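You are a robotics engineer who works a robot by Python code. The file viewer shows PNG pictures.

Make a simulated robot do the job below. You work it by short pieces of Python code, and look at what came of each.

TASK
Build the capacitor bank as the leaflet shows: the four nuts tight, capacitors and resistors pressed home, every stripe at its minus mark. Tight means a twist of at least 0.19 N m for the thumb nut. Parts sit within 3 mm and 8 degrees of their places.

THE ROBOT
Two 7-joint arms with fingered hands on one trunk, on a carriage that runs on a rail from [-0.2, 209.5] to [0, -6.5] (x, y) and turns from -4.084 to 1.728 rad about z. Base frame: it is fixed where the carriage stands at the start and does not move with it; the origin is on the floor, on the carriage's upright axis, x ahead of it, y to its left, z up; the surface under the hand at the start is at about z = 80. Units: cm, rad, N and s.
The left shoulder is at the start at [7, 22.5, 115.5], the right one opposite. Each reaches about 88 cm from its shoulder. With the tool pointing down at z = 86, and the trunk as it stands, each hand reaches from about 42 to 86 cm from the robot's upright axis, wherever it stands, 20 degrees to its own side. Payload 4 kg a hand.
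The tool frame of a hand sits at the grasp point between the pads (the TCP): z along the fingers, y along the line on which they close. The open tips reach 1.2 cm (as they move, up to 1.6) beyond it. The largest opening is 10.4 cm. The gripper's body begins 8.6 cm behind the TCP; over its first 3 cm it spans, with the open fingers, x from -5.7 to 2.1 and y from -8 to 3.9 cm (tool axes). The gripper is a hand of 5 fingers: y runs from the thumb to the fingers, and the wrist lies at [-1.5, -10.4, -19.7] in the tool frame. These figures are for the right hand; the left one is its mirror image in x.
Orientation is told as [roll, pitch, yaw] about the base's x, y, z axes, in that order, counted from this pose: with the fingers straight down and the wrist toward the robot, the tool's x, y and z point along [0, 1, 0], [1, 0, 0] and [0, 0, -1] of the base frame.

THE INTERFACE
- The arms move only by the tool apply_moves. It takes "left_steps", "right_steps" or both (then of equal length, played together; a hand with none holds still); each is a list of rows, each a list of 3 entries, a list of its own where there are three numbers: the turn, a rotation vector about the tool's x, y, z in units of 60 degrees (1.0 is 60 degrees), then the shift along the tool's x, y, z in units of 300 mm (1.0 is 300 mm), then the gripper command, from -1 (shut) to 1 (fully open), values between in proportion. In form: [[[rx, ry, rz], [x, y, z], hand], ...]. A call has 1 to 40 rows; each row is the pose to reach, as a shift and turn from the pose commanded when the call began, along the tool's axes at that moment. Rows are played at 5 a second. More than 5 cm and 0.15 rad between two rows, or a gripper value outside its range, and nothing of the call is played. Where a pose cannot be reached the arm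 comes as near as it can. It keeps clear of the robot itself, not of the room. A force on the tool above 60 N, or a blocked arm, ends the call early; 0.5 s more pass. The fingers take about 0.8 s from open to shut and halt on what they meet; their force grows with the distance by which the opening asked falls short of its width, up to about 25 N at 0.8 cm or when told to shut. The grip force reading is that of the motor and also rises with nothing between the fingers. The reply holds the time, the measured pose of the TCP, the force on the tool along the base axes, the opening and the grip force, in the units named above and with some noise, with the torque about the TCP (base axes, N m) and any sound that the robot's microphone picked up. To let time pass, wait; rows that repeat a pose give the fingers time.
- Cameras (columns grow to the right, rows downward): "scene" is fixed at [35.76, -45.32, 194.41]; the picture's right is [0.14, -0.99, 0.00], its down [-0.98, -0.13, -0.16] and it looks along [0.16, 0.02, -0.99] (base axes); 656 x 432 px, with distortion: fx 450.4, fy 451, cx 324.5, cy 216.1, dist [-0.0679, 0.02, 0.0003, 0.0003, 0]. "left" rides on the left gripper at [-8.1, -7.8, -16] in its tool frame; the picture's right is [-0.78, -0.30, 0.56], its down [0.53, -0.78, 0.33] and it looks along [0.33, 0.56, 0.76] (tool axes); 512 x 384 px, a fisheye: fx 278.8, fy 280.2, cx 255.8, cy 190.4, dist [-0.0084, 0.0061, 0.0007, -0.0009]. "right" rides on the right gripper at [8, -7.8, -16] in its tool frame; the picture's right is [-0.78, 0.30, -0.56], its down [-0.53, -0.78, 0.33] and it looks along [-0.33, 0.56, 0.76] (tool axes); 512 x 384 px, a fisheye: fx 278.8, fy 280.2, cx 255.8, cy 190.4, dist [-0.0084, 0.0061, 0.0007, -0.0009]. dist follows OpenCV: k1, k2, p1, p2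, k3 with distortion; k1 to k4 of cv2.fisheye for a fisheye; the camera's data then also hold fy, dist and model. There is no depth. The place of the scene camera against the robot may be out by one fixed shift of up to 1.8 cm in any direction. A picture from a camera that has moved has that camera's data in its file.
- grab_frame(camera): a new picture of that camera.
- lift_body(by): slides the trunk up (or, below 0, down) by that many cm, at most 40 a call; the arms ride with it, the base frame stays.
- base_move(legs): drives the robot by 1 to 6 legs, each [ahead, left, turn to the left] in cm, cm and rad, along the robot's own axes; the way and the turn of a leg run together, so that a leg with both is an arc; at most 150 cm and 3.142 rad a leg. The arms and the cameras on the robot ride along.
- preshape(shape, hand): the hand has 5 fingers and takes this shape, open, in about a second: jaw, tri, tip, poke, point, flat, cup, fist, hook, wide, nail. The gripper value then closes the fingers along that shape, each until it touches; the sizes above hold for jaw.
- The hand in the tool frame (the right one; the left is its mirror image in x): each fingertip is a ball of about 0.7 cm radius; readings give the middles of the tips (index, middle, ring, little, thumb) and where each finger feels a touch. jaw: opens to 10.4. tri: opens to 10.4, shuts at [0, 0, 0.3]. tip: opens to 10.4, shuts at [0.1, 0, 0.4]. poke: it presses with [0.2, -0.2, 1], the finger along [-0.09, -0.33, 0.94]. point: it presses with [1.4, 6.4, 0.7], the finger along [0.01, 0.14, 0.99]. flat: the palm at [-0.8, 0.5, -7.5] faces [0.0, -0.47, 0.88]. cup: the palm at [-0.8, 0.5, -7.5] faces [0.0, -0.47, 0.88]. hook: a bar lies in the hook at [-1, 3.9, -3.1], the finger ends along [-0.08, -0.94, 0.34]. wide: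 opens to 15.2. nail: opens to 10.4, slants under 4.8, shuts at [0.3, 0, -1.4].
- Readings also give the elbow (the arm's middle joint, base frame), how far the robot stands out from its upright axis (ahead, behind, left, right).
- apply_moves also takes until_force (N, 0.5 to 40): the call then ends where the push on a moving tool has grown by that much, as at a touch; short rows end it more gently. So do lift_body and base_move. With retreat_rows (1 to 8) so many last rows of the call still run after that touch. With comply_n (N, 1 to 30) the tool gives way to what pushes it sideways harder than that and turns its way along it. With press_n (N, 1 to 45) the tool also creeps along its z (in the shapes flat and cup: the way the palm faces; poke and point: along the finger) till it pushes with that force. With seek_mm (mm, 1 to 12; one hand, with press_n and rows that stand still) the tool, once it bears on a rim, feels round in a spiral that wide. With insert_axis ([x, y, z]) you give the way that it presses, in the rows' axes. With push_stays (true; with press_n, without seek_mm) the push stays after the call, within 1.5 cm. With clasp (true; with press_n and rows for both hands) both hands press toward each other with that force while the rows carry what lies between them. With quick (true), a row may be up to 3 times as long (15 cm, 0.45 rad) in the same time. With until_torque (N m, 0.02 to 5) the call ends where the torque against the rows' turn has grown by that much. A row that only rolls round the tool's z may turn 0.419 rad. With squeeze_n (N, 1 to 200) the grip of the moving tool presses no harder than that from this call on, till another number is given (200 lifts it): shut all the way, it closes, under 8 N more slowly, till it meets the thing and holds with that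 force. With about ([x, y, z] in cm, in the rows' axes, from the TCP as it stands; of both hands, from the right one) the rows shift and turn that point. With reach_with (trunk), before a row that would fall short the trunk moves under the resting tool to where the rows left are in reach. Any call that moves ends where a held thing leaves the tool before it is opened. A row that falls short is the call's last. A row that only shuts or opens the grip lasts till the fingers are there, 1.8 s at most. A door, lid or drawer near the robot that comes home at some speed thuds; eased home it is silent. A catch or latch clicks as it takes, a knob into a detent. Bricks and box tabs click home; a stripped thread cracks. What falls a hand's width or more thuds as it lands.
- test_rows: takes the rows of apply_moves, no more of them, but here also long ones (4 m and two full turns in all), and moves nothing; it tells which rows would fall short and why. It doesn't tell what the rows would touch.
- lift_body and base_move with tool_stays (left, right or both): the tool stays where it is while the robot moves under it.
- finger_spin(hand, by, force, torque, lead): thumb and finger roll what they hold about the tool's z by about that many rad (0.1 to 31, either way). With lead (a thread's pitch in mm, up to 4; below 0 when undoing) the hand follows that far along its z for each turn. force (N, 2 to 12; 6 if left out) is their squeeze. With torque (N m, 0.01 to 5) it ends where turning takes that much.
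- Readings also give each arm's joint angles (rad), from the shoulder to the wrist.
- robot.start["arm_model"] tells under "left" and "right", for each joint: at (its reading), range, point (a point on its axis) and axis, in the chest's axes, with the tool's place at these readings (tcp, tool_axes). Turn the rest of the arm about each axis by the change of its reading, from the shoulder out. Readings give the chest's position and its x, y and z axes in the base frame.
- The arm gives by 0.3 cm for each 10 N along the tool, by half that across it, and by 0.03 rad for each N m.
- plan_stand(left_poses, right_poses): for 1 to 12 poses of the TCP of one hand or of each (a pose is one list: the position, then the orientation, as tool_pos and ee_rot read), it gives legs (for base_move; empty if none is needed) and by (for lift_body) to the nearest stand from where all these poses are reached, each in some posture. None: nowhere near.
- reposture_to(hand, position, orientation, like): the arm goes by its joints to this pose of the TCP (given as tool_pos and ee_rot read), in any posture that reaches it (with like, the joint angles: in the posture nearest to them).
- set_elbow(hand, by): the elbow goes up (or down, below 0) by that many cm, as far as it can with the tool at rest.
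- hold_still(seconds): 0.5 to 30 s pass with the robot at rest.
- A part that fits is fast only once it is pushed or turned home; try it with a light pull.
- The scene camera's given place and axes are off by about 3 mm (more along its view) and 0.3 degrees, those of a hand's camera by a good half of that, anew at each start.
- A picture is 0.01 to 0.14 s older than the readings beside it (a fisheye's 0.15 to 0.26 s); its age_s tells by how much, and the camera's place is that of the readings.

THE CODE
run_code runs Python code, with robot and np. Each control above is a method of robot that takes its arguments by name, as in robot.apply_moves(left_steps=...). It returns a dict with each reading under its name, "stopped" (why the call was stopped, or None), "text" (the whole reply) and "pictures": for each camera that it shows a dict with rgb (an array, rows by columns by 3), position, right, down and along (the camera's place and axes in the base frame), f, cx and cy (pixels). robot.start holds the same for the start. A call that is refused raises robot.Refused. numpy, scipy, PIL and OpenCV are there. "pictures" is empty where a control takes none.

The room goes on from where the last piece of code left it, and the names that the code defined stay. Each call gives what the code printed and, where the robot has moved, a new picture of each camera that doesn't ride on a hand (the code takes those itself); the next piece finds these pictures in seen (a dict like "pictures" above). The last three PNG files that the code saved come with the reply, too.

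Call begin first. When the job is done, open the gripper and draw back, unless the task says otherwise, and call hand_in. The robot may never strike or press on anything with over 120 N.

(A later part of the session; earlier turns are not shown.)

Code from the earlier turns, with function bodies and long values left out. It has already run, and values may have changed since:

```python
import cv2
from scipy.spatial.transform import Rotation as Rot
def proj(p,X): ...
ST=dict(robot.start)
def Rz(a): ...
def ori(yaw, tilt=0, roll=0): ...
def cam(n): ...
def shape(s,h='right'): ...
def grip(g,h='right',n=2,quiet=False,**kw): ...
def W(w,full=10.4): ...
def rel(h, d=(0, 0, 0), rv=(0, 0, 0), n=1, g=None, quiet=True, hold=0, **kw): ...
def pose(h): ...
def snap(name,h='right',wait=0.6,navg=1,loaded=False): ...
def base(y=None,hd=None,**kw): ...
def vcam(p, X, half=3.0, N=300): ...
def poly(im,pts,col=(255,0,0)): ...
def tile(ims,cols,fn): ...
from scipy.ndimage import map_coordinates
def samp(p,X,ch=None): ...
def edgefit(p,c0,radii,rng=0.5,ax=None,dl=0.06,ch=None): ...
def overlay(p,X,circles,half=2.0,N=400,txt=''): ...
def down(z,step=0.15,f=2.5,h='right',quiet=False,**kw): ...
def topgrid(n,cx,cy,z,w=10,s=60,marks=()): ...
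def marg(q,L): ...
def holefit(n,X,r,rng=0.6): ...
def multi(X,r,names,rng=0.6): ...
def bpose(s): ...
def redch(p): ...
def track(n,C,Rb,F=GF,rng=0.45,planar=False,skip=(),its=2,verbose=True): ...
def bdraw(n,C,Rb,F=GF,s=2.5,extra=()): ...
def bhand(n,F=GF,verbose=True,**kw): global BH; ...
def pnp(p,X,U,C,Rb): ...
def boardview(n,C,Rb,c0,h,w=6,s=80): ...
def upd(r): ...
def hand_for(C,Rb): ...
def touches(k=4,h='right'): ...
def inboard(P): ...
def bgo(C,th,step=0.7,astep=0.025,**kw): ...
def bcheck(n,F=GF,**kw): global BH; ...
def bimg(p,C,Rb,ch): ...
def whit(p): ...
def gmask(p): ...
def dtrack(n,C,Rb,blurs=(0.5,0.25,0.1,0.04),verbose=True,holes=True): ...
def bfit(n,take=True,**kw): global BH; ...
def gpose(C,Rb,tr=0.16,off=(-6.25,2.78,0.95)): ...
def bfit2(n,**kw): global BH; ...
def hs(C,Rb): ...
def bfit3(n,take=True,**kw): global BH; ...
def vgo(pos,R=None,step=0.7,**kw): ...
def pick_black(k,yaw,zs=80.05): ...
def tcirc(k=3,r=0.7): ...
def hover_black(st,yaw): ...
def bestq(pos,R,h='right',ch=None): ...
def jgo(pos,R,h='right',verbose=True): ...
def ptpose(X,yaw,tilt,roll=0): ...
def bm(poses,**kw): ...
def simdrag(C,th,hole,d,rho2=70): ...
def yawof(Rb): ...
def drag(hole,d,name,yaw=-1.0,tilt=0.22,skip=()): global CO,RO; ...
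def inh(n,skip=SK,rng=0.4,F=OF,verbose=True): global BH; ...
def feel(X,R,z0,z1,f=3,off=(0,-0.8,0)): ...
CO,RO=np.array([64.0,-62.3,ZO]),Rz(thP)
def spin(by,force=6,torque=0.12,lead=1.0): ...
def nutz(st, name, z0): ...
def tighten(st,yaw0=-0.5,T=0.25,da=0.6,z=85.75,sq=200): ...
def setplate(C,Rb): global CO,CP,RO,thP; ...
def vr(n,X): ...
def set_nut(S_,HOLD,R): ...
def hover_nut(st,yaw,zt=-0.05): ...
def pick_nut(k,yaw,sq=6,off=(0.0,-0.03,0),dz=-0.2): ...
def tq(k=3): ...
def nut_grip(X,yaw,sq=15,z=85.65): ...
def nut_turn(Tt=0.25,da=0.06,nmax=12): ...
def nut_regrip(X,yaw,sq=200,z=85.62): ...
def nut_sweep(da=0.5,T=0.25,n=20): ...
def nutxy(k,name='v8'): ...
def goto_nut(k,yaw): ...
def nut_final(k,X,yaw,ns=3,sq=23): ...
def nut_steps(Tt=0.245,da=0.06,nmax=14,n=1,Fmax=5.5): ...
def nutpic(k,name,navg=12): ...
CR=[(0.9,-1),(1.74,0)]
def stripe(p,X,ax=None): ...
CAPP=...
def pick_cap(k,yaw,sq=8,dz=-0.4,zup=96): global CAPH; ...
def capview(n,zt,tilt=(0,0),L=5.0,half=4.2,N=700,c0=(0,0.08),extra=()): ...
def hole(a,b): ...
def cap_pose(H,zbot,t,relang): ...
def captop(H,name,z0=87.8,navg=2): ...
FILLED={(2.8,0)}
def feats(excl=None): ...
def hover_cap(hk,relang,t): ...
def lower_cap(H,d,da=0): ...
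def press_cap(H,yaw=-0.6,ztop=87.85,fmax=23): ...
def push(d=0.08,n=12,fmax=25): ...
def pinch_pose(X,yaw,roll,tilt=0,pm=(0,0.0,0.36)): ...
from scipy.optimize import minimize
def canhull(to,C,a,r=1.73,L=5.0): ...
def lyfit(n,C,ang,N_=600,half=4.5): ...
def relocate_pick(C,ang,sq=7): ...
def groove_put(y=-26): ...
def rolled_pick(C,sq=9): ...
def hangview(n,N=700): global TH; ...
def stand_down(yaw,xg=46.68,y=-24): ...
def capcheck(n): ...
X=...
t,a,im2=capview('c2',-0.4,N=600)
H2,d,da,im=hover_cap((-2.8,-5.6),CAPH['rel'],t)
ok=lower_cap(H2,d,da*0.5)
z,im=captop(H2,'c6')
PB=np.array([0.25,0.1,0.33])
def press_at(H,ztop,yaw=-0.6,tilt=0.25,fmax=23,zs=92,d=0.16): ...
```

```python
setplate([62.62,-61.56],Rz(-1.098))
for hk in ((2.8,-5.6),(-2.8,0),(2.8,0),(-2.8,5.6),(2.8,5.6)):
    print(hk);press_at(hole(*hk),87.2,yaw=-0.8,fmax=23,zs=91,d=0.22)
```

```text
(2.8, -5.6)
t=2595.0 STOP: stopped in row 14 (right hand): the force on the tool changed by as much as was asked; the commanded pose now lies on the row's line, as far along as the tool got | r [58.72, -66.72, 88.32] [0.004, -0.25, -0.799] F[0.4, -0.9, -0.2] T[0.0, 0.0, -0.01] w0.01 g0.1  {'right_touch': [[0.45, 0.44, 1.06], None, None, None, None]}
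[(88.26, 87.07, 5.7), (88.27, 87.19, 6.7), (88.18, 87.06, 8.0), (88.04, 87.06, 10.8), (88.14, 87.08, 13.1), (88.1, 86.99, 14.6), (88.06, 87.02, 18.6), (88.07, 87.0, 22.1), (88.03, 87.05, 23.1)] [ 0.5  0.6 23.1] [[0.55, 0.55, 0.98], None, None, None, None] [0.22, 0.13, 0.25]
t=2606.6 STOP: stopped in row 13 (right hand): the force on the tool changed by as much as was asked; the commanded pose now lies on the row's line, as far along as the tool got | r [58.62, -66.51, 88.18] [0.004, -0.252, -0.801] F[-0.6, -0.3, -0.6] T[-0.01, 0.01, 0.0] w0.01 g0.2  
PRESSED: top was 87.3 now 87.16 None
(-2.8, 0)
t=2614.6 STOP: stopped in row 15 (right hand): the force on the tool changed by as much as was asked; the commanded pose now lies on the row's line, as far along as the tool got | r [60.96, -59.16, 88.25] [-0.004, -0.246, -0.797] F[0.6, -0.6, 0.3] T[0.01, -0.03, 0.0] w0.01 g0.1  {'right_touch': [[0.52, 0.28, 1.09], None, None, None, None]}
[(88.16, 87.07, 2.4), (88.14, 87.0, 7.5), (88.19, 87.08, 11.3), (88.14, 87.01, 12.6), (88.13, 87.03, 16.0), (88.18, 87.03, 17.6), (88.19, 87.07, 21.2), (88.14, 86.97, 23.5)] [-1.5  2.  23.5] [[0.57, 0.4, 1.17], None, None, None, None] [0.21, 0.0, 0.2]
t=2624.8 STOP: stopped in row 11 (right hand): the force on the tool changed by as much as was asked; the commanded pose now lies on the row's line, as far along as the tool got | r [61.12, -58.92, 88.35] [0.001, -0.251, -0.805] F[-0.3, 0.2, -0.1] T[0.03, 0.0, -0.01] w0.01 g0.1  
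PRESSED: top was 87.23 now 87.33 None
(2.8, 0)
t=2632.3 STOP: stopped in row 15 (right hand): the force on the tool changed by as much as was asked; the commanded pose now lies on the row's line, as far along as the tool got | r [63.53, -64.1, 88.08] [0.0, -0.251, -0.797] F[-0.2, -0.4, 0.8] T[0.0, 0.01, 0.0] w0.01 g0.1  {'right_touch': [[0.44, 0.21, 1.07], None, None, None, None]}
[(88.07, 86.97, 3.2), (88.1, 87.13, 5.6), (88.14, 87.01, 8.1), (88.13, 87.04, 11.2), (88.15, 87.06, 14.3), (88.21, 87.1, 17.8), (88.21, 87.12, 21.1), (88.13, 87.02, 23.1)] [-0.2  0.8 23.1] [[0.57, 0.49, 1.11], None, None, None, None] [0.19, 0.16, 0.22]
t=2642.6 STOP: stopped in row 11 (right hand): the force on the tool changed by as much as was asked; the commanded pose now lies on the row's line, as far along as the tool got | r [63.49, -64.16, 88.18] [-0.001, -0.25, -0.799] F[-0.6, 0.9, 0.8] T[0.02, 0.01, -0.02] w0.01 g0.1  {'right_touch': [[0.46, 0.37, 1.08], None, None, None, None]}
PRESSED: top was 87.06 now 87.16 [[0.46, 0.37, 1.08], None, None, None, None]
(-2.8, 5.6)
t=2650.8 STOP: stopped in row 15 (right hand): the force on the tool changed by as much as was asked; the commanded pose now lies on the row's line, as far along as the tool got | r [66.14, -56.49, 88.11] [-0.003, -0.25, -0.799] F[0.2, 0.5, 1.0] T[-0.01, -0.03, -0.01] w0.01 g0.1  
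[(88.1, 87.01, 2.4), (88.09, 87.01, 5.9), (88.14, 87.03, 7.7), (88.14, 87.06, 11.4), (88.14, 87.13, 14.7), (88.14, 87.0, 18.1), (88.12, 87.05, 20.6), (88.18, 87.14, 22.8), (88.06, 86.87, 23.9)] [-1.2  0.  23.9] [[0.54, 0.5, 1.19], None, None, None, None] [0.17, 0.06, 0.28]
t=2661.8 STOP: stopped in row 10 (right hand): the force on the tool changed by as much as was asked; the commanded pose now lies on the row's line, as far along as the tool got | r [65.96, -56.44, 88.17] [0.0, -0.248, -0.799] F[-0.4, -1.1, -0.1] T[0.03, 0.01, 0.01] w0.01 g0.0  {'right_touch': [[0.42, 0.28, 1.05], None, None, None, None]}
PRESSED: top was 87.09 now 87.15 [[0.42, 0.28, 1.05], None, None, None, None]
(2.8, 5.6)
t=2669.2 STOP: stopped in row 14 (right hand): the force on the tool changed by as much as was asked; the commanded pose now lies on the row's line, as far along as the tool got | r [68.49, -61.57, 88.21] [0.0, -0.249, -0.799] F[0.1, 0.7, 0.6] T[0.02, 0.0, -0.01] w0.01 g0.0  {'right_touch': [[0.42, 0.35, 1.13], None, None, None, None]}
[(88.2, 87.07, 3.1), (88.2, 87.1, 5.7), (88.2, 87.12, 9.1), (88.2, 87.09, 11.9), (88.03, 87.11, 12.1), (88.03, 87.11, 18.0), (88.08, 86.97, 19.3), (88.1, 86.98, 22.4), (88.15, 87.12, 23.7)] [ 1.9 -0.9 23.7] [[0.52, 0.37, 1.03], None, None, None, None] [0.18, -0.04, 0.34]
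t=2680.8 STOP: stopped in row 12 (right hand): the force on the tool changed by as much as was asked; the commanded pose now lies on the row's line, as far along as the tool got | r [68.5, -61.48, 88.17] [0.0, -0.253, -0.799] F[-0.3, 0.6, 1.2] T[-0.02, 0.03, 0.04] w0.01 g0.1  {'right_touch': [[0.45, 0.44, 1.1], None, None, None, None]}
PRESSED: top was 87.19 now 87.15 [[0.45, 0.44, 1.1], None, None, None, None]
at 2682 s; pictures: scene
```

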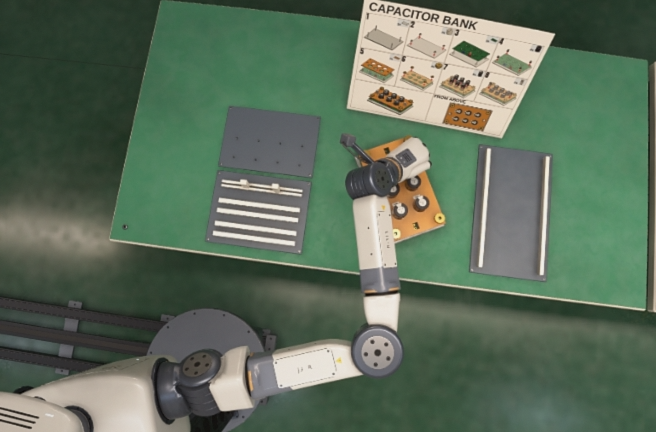

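```python
vgo(pose('right')[0]*[1,1,0]+[0,0,94],step=0.8)
shape('tip');grip(W(2.6),n=3)
jgo([70,-59,92],ori(-1.1));snap('s1',navg=3)
C,Rb=track('s1',CO,RO,feats(),rng=0.4,planar=True)
jgo([60,-50,96],ori(-0.5))
base(y=20,hd=0.4)
jgo([58.5,-30.2,93],ori(0));vgo([58.5,-30.2,89.5],ori(0),0.8);snap('s2',navg=3)
vgo([58.5,-32,91],ori(-1.2),0.8);snap('s3',navg=3)
tile([boardview('s1',C,Rb,(0,10.2),0,w=4,s=150),topgrid('s2',58.5,-30.2,85.7,w=4,s=150),topgrid('s3',58.5,-30.2,85.7,w=4,s=150),
      vcam(cam('s2'),[58.5,-30.2,83.5],3.5,600)[0],vcam(cam('s3'),[58.5,-30.2,83.5],3.5,600)[0],vcam(cam('z5'),[58.5,-22.3,83.5],3.5,600)[0]],3,'a.png')
print(cam('s2')['position'],cam('s3')['position'])
```

```text
tip 9.58 [[-0.02, 5.76, 0.32], [-0.85, -0.44, -4.71], [-2.51, -0.67, -5.53], [-3.6, -0.77, -6.21], [0.02, -5.57, 0.2]]
w 2.61 f 0.1 [[-0.05, 1.93, 0.39], [-0.73, -0.42, -4.71], [-2.51, -0.67, -5.53], [-3.64, -0.83, -6.04], [0.04, -2.1, 0.4]] [-0.6, 0.5, 0.8] {}
jgo None [70.07, -59.01, 91.95] [-0.419  2.082  0.016  1.222  1.529 -1.143  1.36 ] [32.43, -50.12, 117.28]
s1 C [ 62.74 -61.64  84.25] rpy [ 0.      0.     -1.0967] n 7 inl 6 med err 0.19 [0, 3]
jgo None [59.93, -49.93, 96.14] [ 0.45   2.093 -0.503  1.831  1.487 -1.058  1.014] [19.38, -55.13, 118.38]
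t=2696.0 | l [27.13, 70.49, 107.92] [0.0, 0.002, 0.699] F[-1.0, 0.4, -0.4] T[0.01, -0.01, 0.01] w10.38 g0.1 | r [62.42, -20.24, 96.1] [0.003, -0.001, -0.444] F[-0.8, 0.4, -0.1] T[-0.02, -0.02, -0.03] w2.58 g0.1  
[-0.21, 19.77, 0.407] [-0.04, 19.94, 103.02]
jgo None [58.62, -30.2, 93.06] [ 0.991  2.086 -1.04   1.642  1.817 -0.916  0.045] [16.15, -30.94, 112.38]
[ 50.55859165 -22.20196002 105.45661135] [ 63.04045742 -21.79384658 107.15477719]
at 2706 s; pictures: scene, a.png
```

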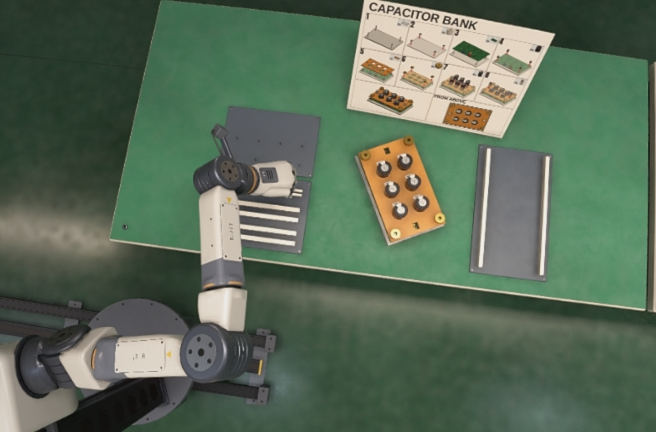

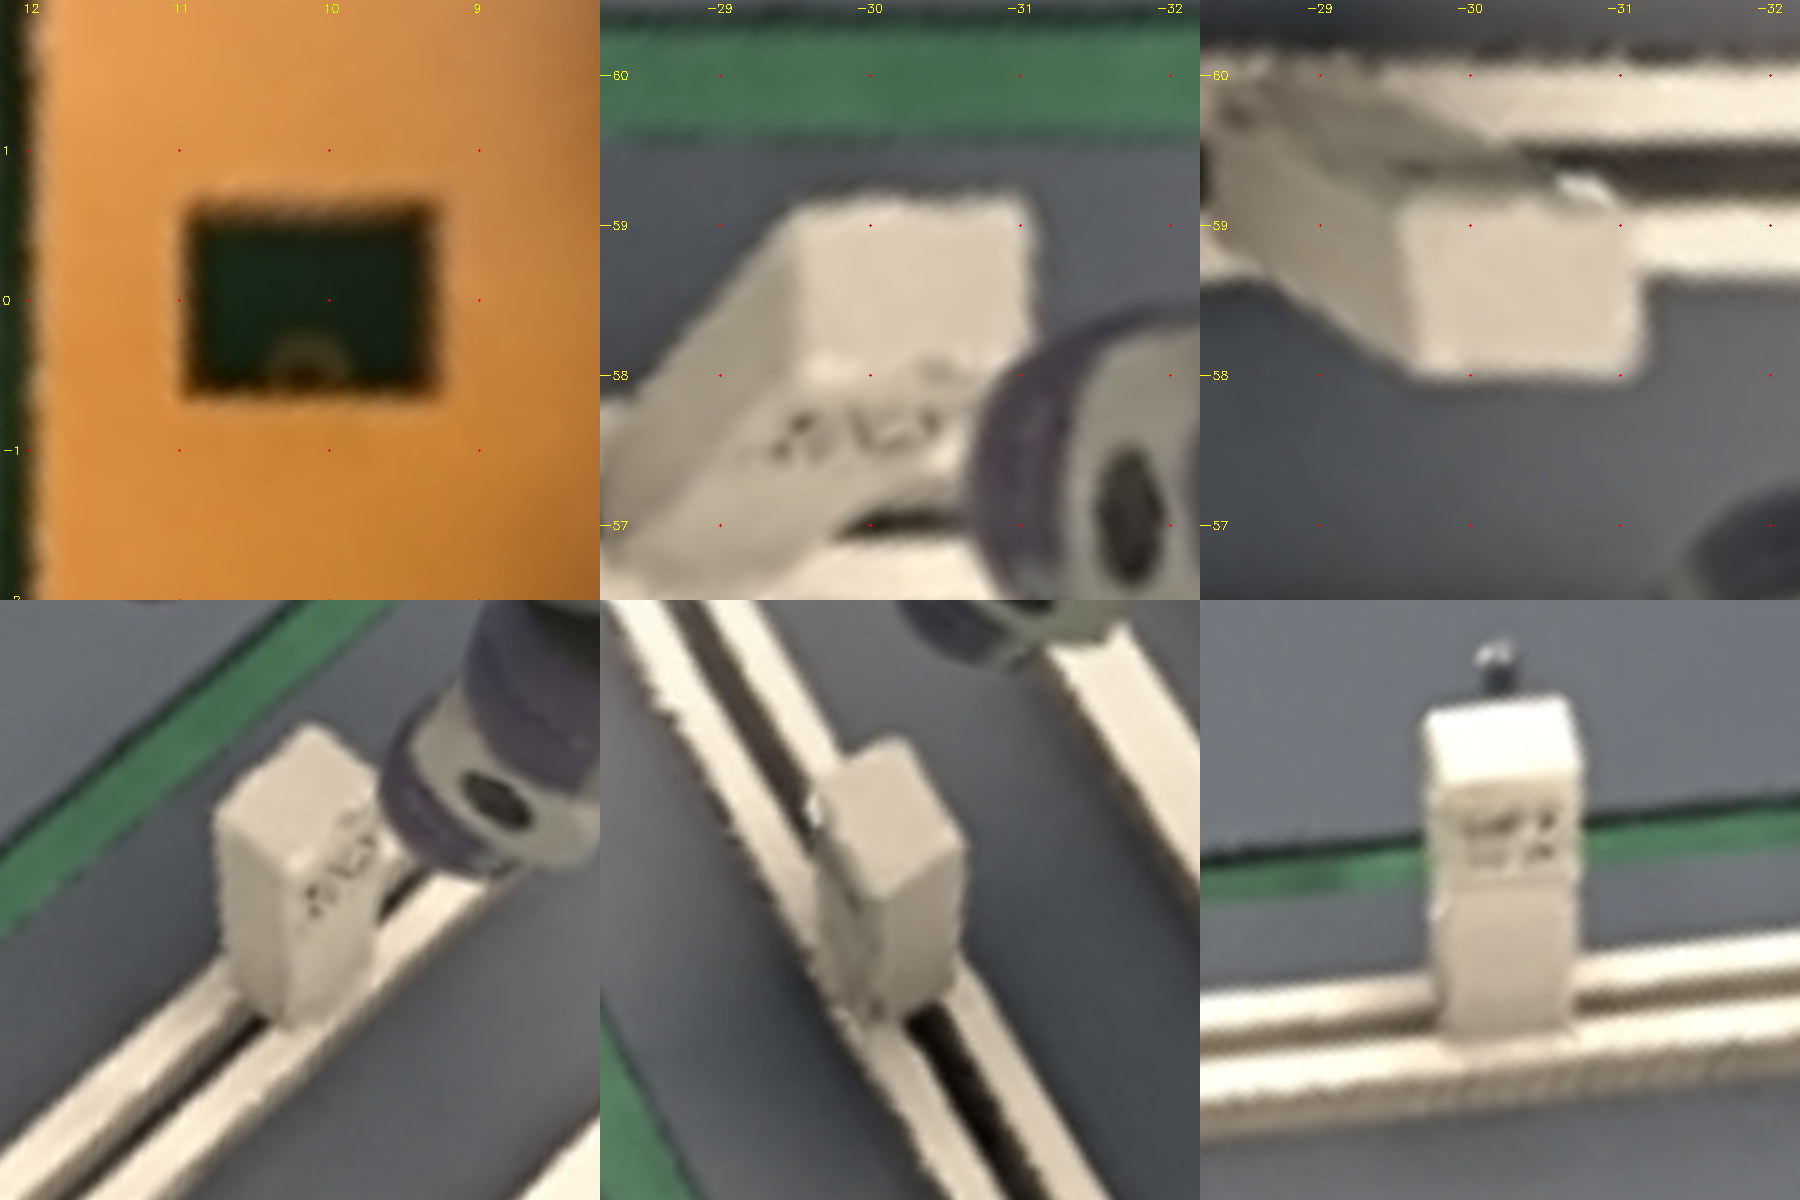

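```python
RW,RD,RL=0.8,0.6,4.45
def boxpts(T,Rb,L=RL):
    c=np.array([[RD,RW],[RD,-RW],[-RD,-RW],[-RD,RW],[RD,RW]]);top=T+np.c_[c,np.zeros(5)]@Rb.T;return top,top-Rb[:,2]*L
def boxview(n,T,Rb,slot=None,half=3.2,N=800,gain=1.0):
    p=cam(n);im,to,back=vcam(p,T-Rb[:,2]*2.2,half,N);im=np.clip(im*gain,0,255).astype(np.uint8);top,bot=boxpts(T,Rb)
    poly(im,to(top));poly(im,to(bot),(0,0,255))
    if slot is not None:
        c=np.array([[.665,.86,0],[.665,-.86,0],[-.665,-.86,0],[-.665,.86,0],[.665,.86,0]]);poly(im,to(slot+c@RO.T),(0,200,0))
    return im
def boxfit(n,T,Rb,free=(0,1,2,3,4),verbose=True):
    # x: shift x,y of the top, yaw, and shift x,y of the foot against the top
    p=cam(n);chs=[cv2.GaussianBlur(p['rgb'][...,i].astype(float),(0,0),0.5) for i in range(3)]
    def mk(x):
        Rn=Rot.from_rotvec(np.array([x[4],-x[3],0])/RL).as_matrix()@Rz(x[2])@Rb;return T+[x[0],x[1],0],Rn
    def segs(T2,Rn):
        top,bot=boxpts(T2,Rn);v=p['position']-T2;S=[(top[i],top[i+1]) for i in range(4)]
        nrm=[Rn[:,0],-Rn[:,1],-Rn[:,0],Rn[:,1]];vis=[n_@v>0.6 for n_ in nrm]
        for i in range(4):
            if vis[i]: S.append((bot[i],bot[i+1]))
            if vis[i] or vis[i-1]: S+= [(top[i]+(bot[i]-top[i])*0.35,top[i]+(bot[i]-top[i])*0.68),(top[i]+(bot[i]-top[i])*0.68,bot[i])]
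        return S
    def sc(y,dl):
        x=np.zeros(5);x[list(free)]=y;tot=0
        for A,B in segs(*mk(x)):
            U=proj(p,A+(B-A)*np.linspace(0.15,0.85,10)[:,None]);e=U[-1]-U[0];nn=np.array([e[1],-e[0]])/np.linalg.norm(e)*dl
            d=np.array([map_coordinates(c,[(U+nn)[:,1],(U+nn)[:,0]],order=1)-map_coordinates(c,[(U-nn)[:,1],(U-nn)[:,0]],order=1) for c in chs])
            tot+=np.sqrt(np.sqrt((d**2).mean(0))).mean()
        return -tot
    y=np.zeros(len(free))
    for dl in (1.6,0.8): y=minimize(sc,y,args=(dl,),method='Nelder-Mead',options=dict(initial_simplex=y+np.vstack([np.zeros(len(y)),np.eye(len(y))*0.06*dl]),xatol=0.003,fatol=1e-3)).x
    x=np.zeros(5);x[list(free)]=y
    if verbose: print('boxfit',x.round(3),round(-sc(y,0.8),1))
    return mk(x)
def pick_res(X,yaw=0.0):
    R=ori(yaw);grip(W(2.6),quiet=True);off=R@np.array([0,-0.05,0])
    vgo([X[0]-off[0],X[1]-off[1],90.5],R,0.8);snap('s4',navg=3)
    T,Rb=boxfit('s4',np.array(X,float),np.eye(3),free=(0,1,2));im=boxview('s4',T,Rb);print(T.round(2),yawof(Rb))
    R=ori(np.clip(yawof(Rb),-0.06,0.06));T0=T-off
    vgo([T0[0],T0[1],87.4],R,0.6);vgo([T0[0],T0[1],85.4],R,0.25,until_force=2)
    grip(W(1.6),n=3,quiet=True,squeeze_n=5);grip(-1,n=3,squeeze_n=5)
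    if ST['right_finger_force']<2: raise RuntimeError('no grip')
    p0,R0_=pose('right');global RH;RH=(R0_.T@(T-p0),R0_.T@Rb)
    vgo([T0[0],T0[1],87],R,0.3,until_force=4);vgo([T0[0],T0[1],95.5],R,1.0);return im
im1=pick_res([58.575,-30.3,85.7])
snap('s5',navg=3);p=cam('s5');T,Rb=p['tp']+p['tR']@RH[0],p['tR']@RH[1];tile([im1,boxview('s5',T,Rb)],2,'a.png');print(RH[0],ST.get('right_touch'))
```

```text
boxfit [-0.069 -0.062 -0.041  0.     0.   ] 70.7
[ 58.51 -30.36  85.7 ] -0.040556504473462957
w 0.67 f 5.2 [[0.12, 1.11, 0.38], [-0.78, -0.31, -5.38], [-2.43, -0.72, -6.29], [-3.61, -0.72, -6.81], [0.05, -1.1, 0.36]] [-0.1, 0.2, 0.3] {'right_touch': [[0.0, 0.73, 0.4], None, None, None, [0.05, -0.54, 0.31]]}
[ 0.01475386 -0.03964058 -0.29277761] [[-0.07, 0.7, 0.41], None, None, None, [-0.02, -0.5, 0.34]]
at 2723 s; pictures: scene, a.png
```

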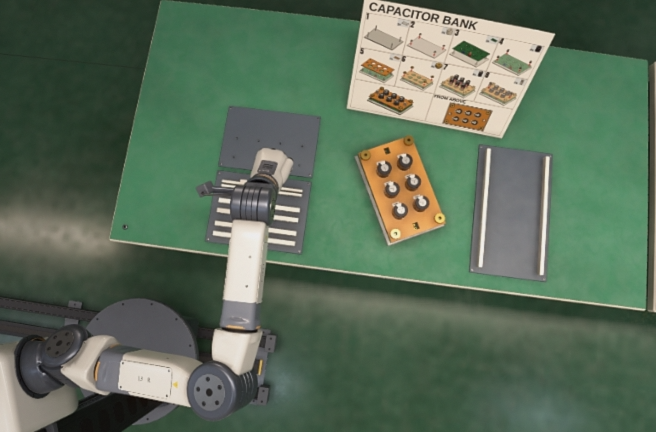

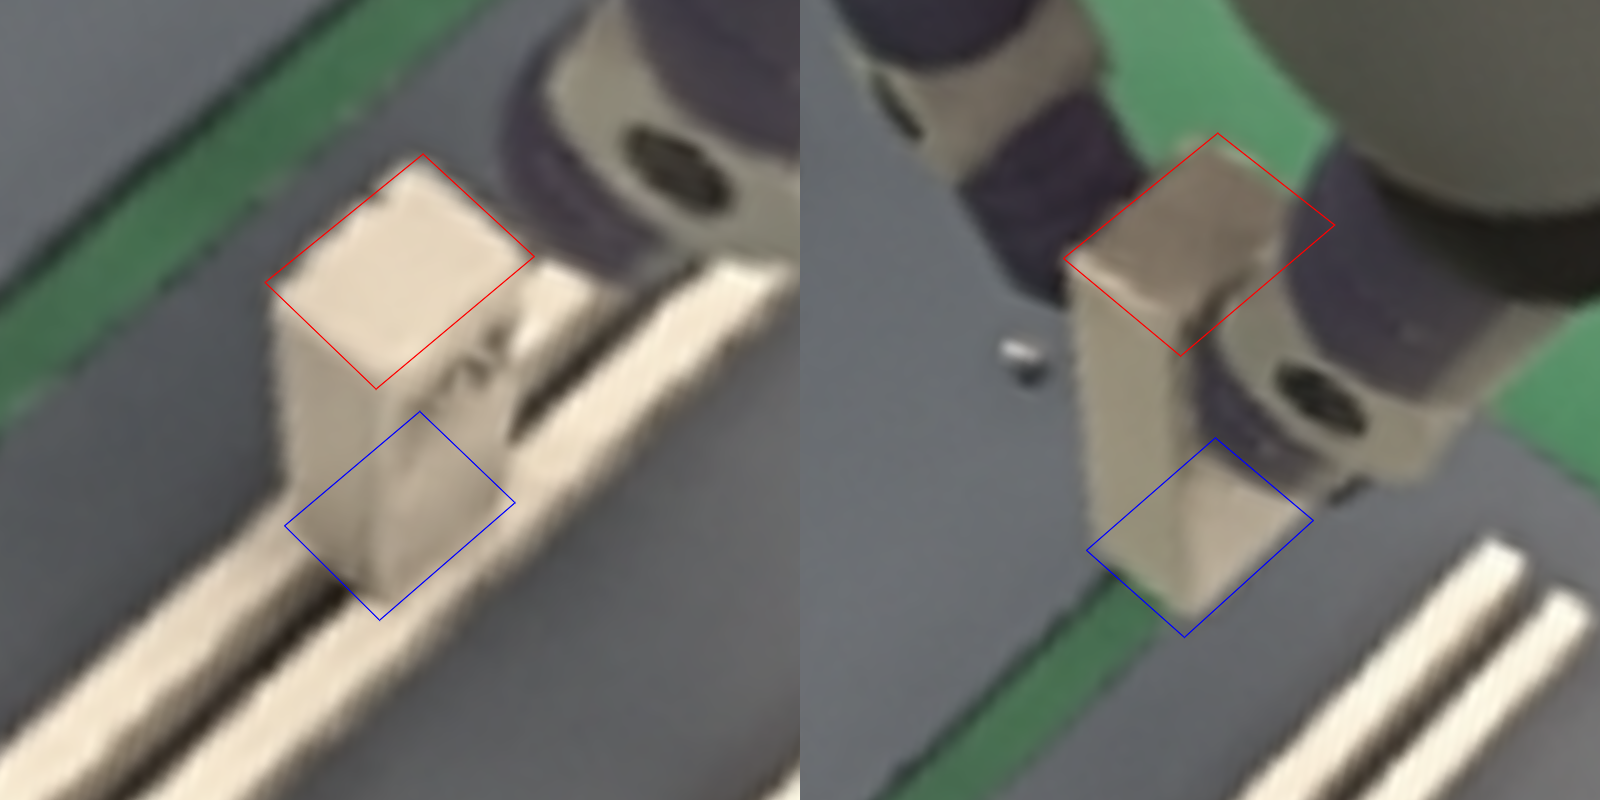

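```python
RL=4.35
def boxpts(T,Rb,L=None):
    c=np.array([[RD,RW],[RD,-RW],[-RD,-RW],[-RD,RW],[RD,RW]])*0.97;top=T+np.c_[c,np.zeros(5)]@Rb.T;return top,top-Rb[:,2]*RL
def res_pose(S,zfoot):
    R=RO@RH[1].T;return np.array([S[0],S[1],zfoot+RL])-R@RH[0],R
def slotfit(n,S,rng=0.35):
    p=cam(n);rc=redch(p);g=np.arange(-rng,rng+1e-6,0.02);best=(-1e9,)
    t_=np.linspace(-0.8,0.8,9)
    P=np.vstack([np.c_[np.full(9,s*.665),t_*.86] for s in (1,-1)]+[np.c_[t_*.665,np.full(9,s*.86)] for s in (1,-1)]);Nn=np.repeat([[1,0],[-1,0],[0,1],[0,-1]],9,0)
    A,B=np.meshgrid(g,g);D=np.stack([A.ravel(),B.ravel()],1)[:,None,:]
    f=lambda Q:samp(p,S+np.concatenate([Q,np.zeros(Q.shape[:-1]+(1,))],-1)@RO.T,rc)
    d=f(D+P+0.07*Nn)-f(D+P-0.07*Nn);sc=(np.sign(d)*np.sqrt(np.abs(d))).mean(1);i=np.argmax(sc);print('slot',D[i,0].round(2),sc[i].round(1));return S+RO@np.r_[D[i,0],0]
RH=(RH[0]+[0,0.06,0],RH[1])
jgo([56,-25,96],ori(-0.8))
base(y=-6.5,hd=0.5);print(ST['right_tool_pos'])
S=hole(0,10.2);ps,R=res_pose(S,90.5);jgo(ps,R)
ps,R=res_pose(S,88);vgo(ps,R,0.7);snap('s6',navg=3);C,Rb=track('s6',CO,RO,feats(),rng=0.4,planar=True);setplate(C,Rb)
S=slotfit('s6',hole(0,10.2));print(S)
ps,R=res_pose(S,85.3);vgo(ps,R,0.5,until_force=2)
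snap('s7',navg=4);p=cam('s7');T,Rb=p['tp']+p['tR']@RH[0],p['tR']@RH[1]
C,Rc=track('s7',CO,RO,feats(),rng=0.3,planar=True);S2=S+(C+Rc@[0,10.2,0]-hole(0,10.2))
print('foot-slot',(T-Rb[:,2]*RL-S).round(2),(T-Rb[:,2]*RL-S2).round(2))
tile([boxview('s7',T,Rb,S,half=3.4,N=900)],1,'a.png')
```

```text
jgo None [56.1, -25.01, 95.98] [ 0.695  2.15  -0.698  1.946  1.384 -1.276  1.299] [17.35, -28.64, 117.66]
t=2728.8 | l [22.42, 46.26, 107.98] [0.0, 0.003, 0.788] F[-1.1, 0.0, 0.3] T[0.03, 0.01, 0.0] w10.38 g0.1 | r [59.93, -46.2, 95.96] [0.003, 0.0, -0.705] F[0.5, -0.6, 0.4] T[-0.01, -0.03, 0.02] w0.65 g5.1  {'right_touch': [[0.05, 0.65, 0.45], None, None, None, [0.12, -0.47, 0.23]]}
[-0.08, -6.66, 0.493] [0.07, -6.58, 103.07]
[59.93, -46.18, 95.97]
jgo None [71.73, -56.87, 94.46] [-0.065  2.065 -0.323  1.243  1.538 -1.18   1.332] [33.85, -47.98, 118.67]
s6 C [ 62.72 -61.5   84.25] rpy [ 0.      0.     -1.0986] n 5 inl 5 med err 0.26 [3]
slot [ 0.01 -0.07] 9.0
[ 71.74750979 -56.89694559  84.25      ]
s7 C [ 62.71 -61.56  84.25] rpy [-0.      0.     -1.0974] n 5 inl 4 med err 0.27 [3]
foot-slot [-0.01 -0.02  1.02] [0.01 0.03 1.02]
at 2736 s; pictures: scene, a.png
```

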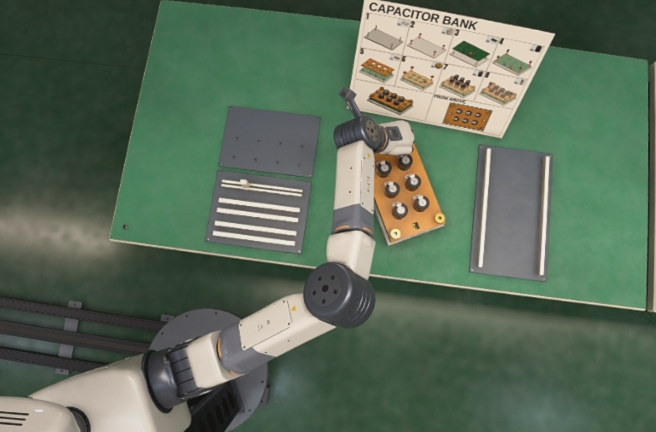

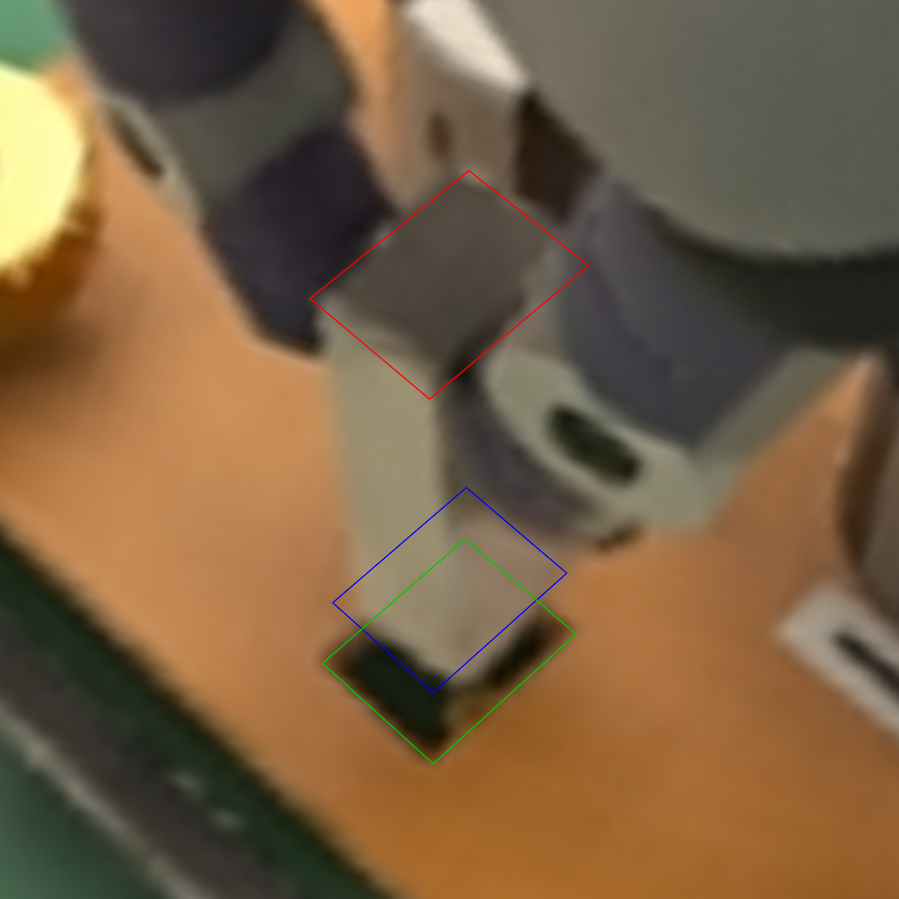

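```python
def adj(n,dfoot,dtop=(0,0)):
    # shifts in the view: (right, away) in cm
    global RH
    p=cam(n);T,Rb=p['tp']+p['tR']@RH[0],p['tR']@RH[1];xr,xa=vr(n,T)
    f=dfoot[0]*xr+dfoot[1]*xa;t_=dtop[0]*xr+dtop[1]*xa;e=f-t_
    Rn=Rot.from_rotvec(np.array([e[1],-e[0],0])/RL).as_matrix()@Rb;T=T+t_
    RH=(p['tR'].T@(T-p['tp']),p['tR'].T@Rn);return T,Rn
T,Rb=adj('s7',(0.22,0.0),(-0.02,0.0));im0=boxview('s7',T,Rb,S,half=3.4,N=900)
ps,R=res_pose(S,85.1);vgo(ps,R,0.3,until_force=2)
snap('s8',navg=4);p=cam('s8');T,Rb=p['tp']+p['tR']@RH[0],p['tR']@RH[1]
print('foot-slot',(T-Rb[:,2]*RL-S).round(2))
tile([im0,boxview('s8',T,Rb,S,half=3.4,N=900)],2,'a.png')
```

```text
foot-slot [-0.07 -0.01  0.8 ]
at 2737 s; pictures: scene, a.png
```

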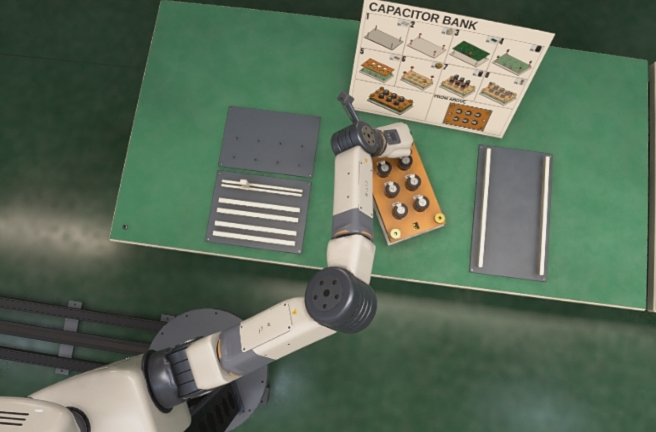

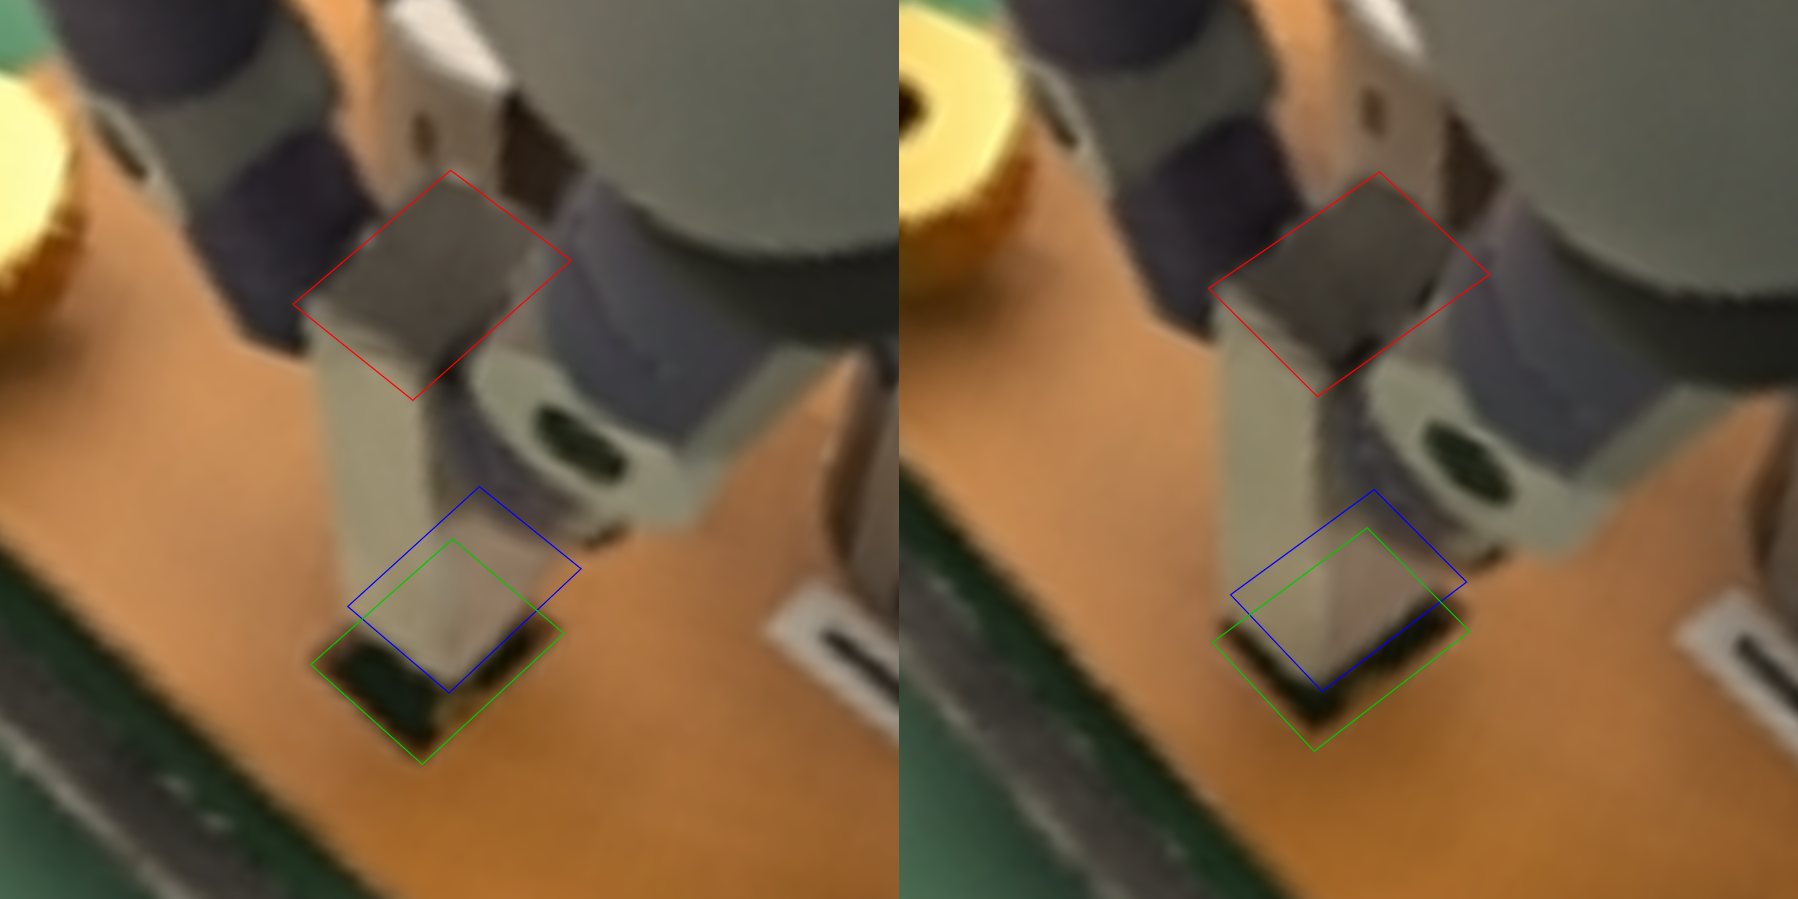

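```python
xr,xa=vr('s8',S);rel('right',0.1*xa,n=1)
r=rel('right',(0,0,-1.2),n=18,until_force=2,quiet=False)
snap('s9',navg=3,loaded=True);p=cam('s9');T,Rb=p['tp']+p['tR']@RH[0],p['tR']@RH[1]
print('foot-slot',(T-Rb[:,2]*RL-S).round(2))
tile([boxview('s9',T,Rb,S,half=3.4,N=900)],1,'a.png')
```

```text
t=2741.8 STOP: stopped in row 17 (right hand): the force on the tool changed by as much as was asked; the commanded pose now lies on the row's line, as far along as the tool got | r [71.54, -57.02, 88.32] [0.043, -0.038, -1.1] F[0.6, 0.3, 0.4] T[0.0, 0.03, 0.0] w0.52 g5.4  {'right_touch': [[0.06, 0.75, 0.38], None, None, None, [0.07, -0.53, 0.31]]}
foot-slot [-0.11 -0.07 -0.01]
at 2742 s; pictures: scene, a.png
```

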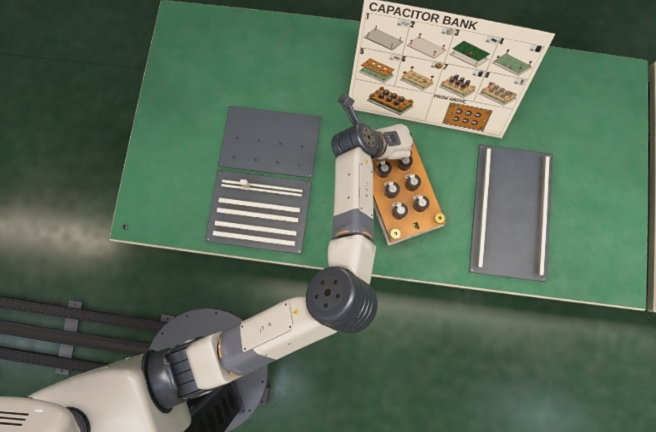

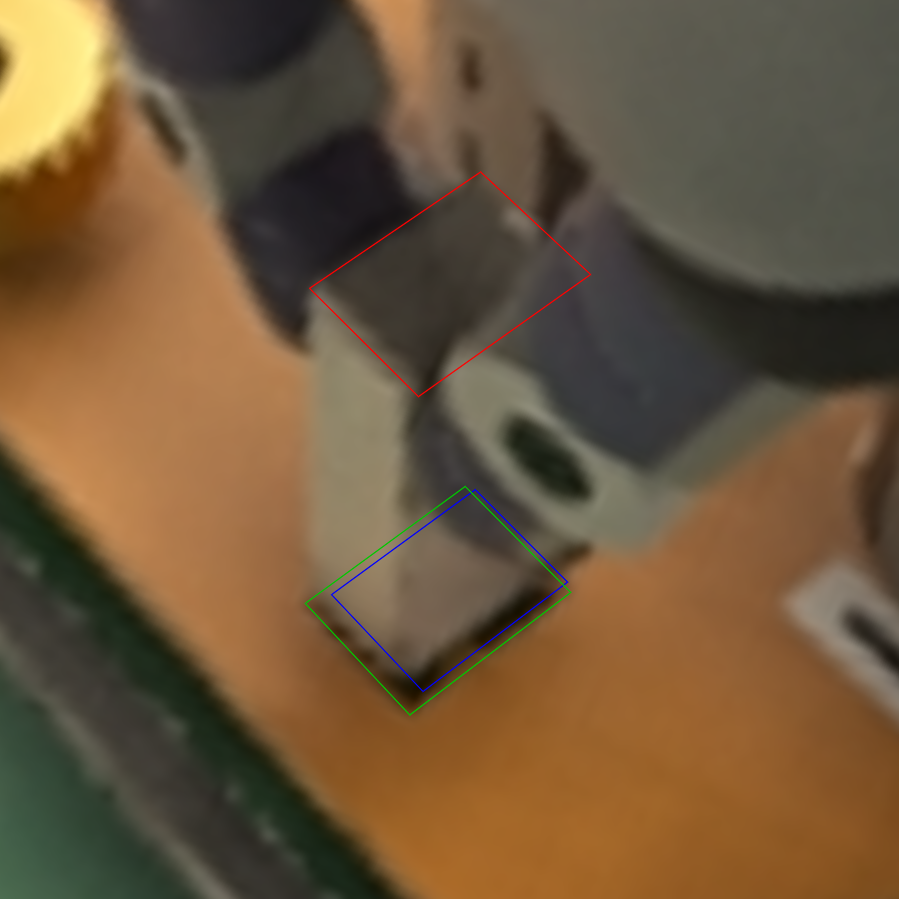

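```python
T,Rb=adj('s9',(-0.17,0.09),(-0.03,0.02))
xr,xa=vr('s9',S);S=S+0.06*xa+0.02*xr
rel('right',(0,0,0.45),n=3)
ps,R=res_pose(S,84.6);vgo(ps,R,0.2,until_force=2)
snap('s8',navg=4);p=cam('s8');T,Rb=p['tp']+p['tR']@RH[0],p['tR']@RH[1]
print('foot-slot',(T-Rb[:,2]*RL-S).round(2))
tile([boxview('s8',T,Rb,S,half=3.4,N=900)],1,'a.png')
```

```text
foot-slot [ 0.03 -0.09  0.37]
at 2745 s; pictures: scene, a.png
```

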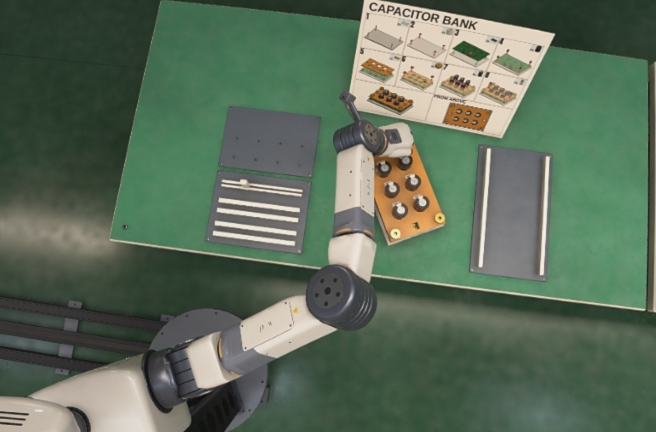

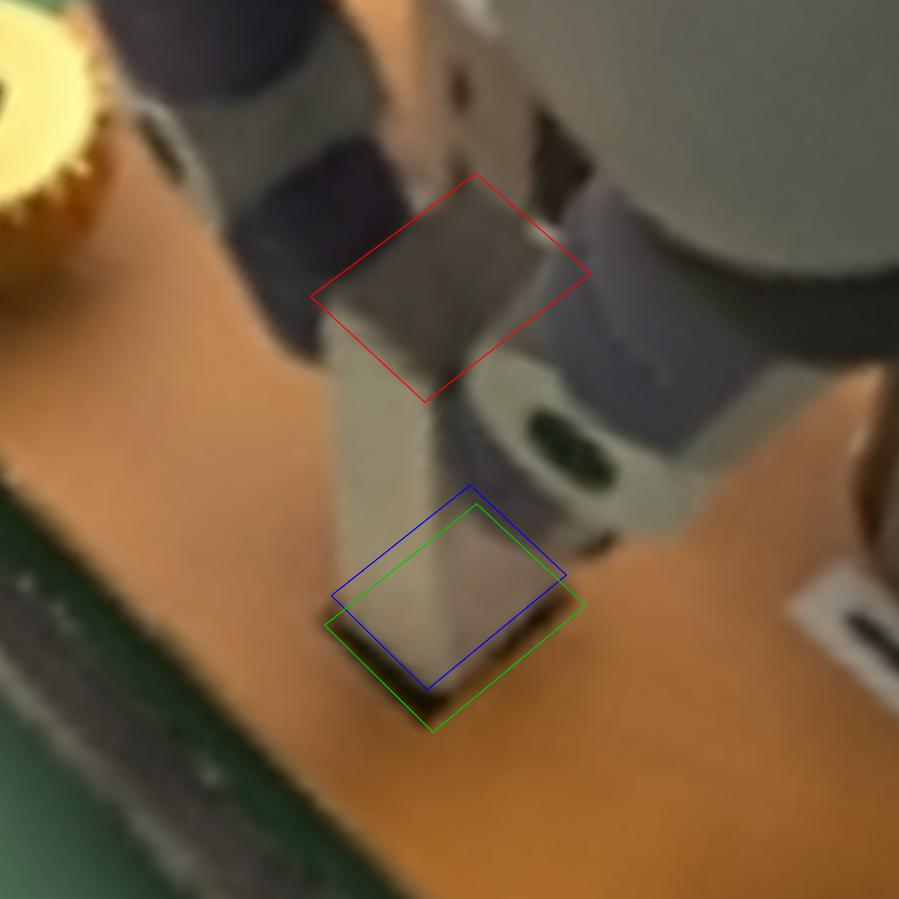

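```python
rel('right',-0.03*xr,n=1)
r=rel('right',(0,0,-1.0),n=15,until_force=2,quiet=False)
if not r['stopped']: r=rel('right',(0,0,-1.3),n=18,until_force=2.5,quiet=False)
snap('s9',navg=3,loaded=True);p=cam('s9');T,Rb=p['tp']+p['tR']@RH[0],p['tR']@RH[1]
print('foot-slot',(T-Rb[:,2]*RL-S).round(2))
tile([boxview('s9',T,Rb,S,half=3.4,N=900)],1,'a.png')
```

```text
t=2747.2 STOP: stopped in row 9 (right hand): the force on the tool changed by as much as was asked; the commanded pose now lies on the row's line, as far along as the tool got | r [71.79, -56.93, 88.29] [0.025, -0.012, -1.099] F[0.3, 0.4, 0.5] T[0.05, -0.01, -0.02] w0.49 g5.4  {'right_touch': [[0.07, 0.65, 0.34], None, None, None, [0.05, -0.47, 0.3]]}
foot-slot [ 0.09 -0.1  -0.04]
at 2748 s; pictures: scene, a.png
```

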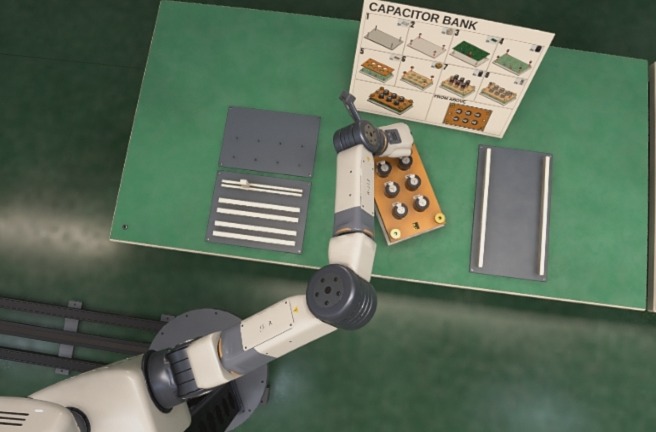

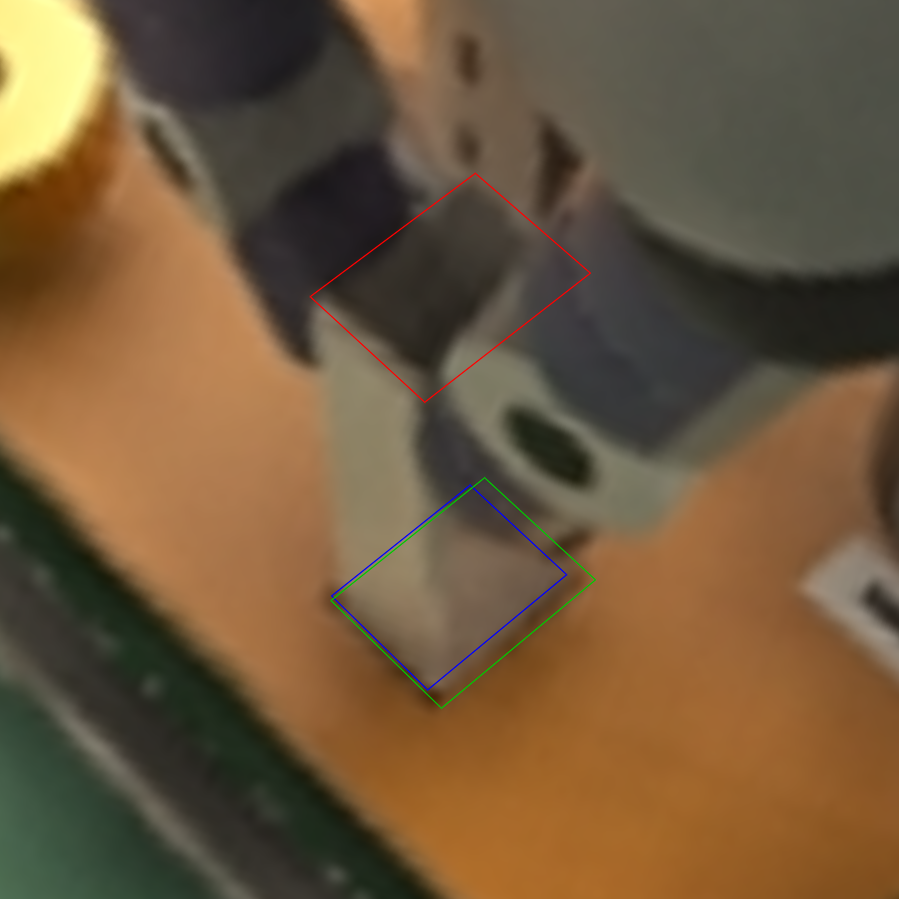

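```python
r=rel('right',(0,0,-0.5),n=8,until_force=3,quiet=False)
snap('s9',navg=3,loaded=True);p=cam('s9');T,Rb=p['tp']+p['tR']@RH[0],p['tR']@RH[1]
print('foot-slot',(T-Rb[:,2]*RL-S).round(2),ST['right_mean force'])
tile([boxview('s9',T,Rb,None,half=3.4,N=900,gain=1.3)],1,'a.png')
```

```text
t=2749.8 STOP: stopped in row 8 (right hand): the force on the tool changed by as much as was asked; the commanded pose now lies on the row's line, as far along as the tool got | r [71.82, -56.9, 88.28] [0.026, -0.012, -1.1] F[-0.3, -1.3, 2.5] T[-0.01, 0.0, -0.02] w0.34 g4.7  {'right_touch': [[0.15, 0.72, 0.39], None, None, None, [-0.08, -0.52, 0.28]]}
foot-slot [ 0.11 -0.07 -0.06] [-0.12, -0.37, 2.23]
at 2750 s; pictures: scene, a.png
```

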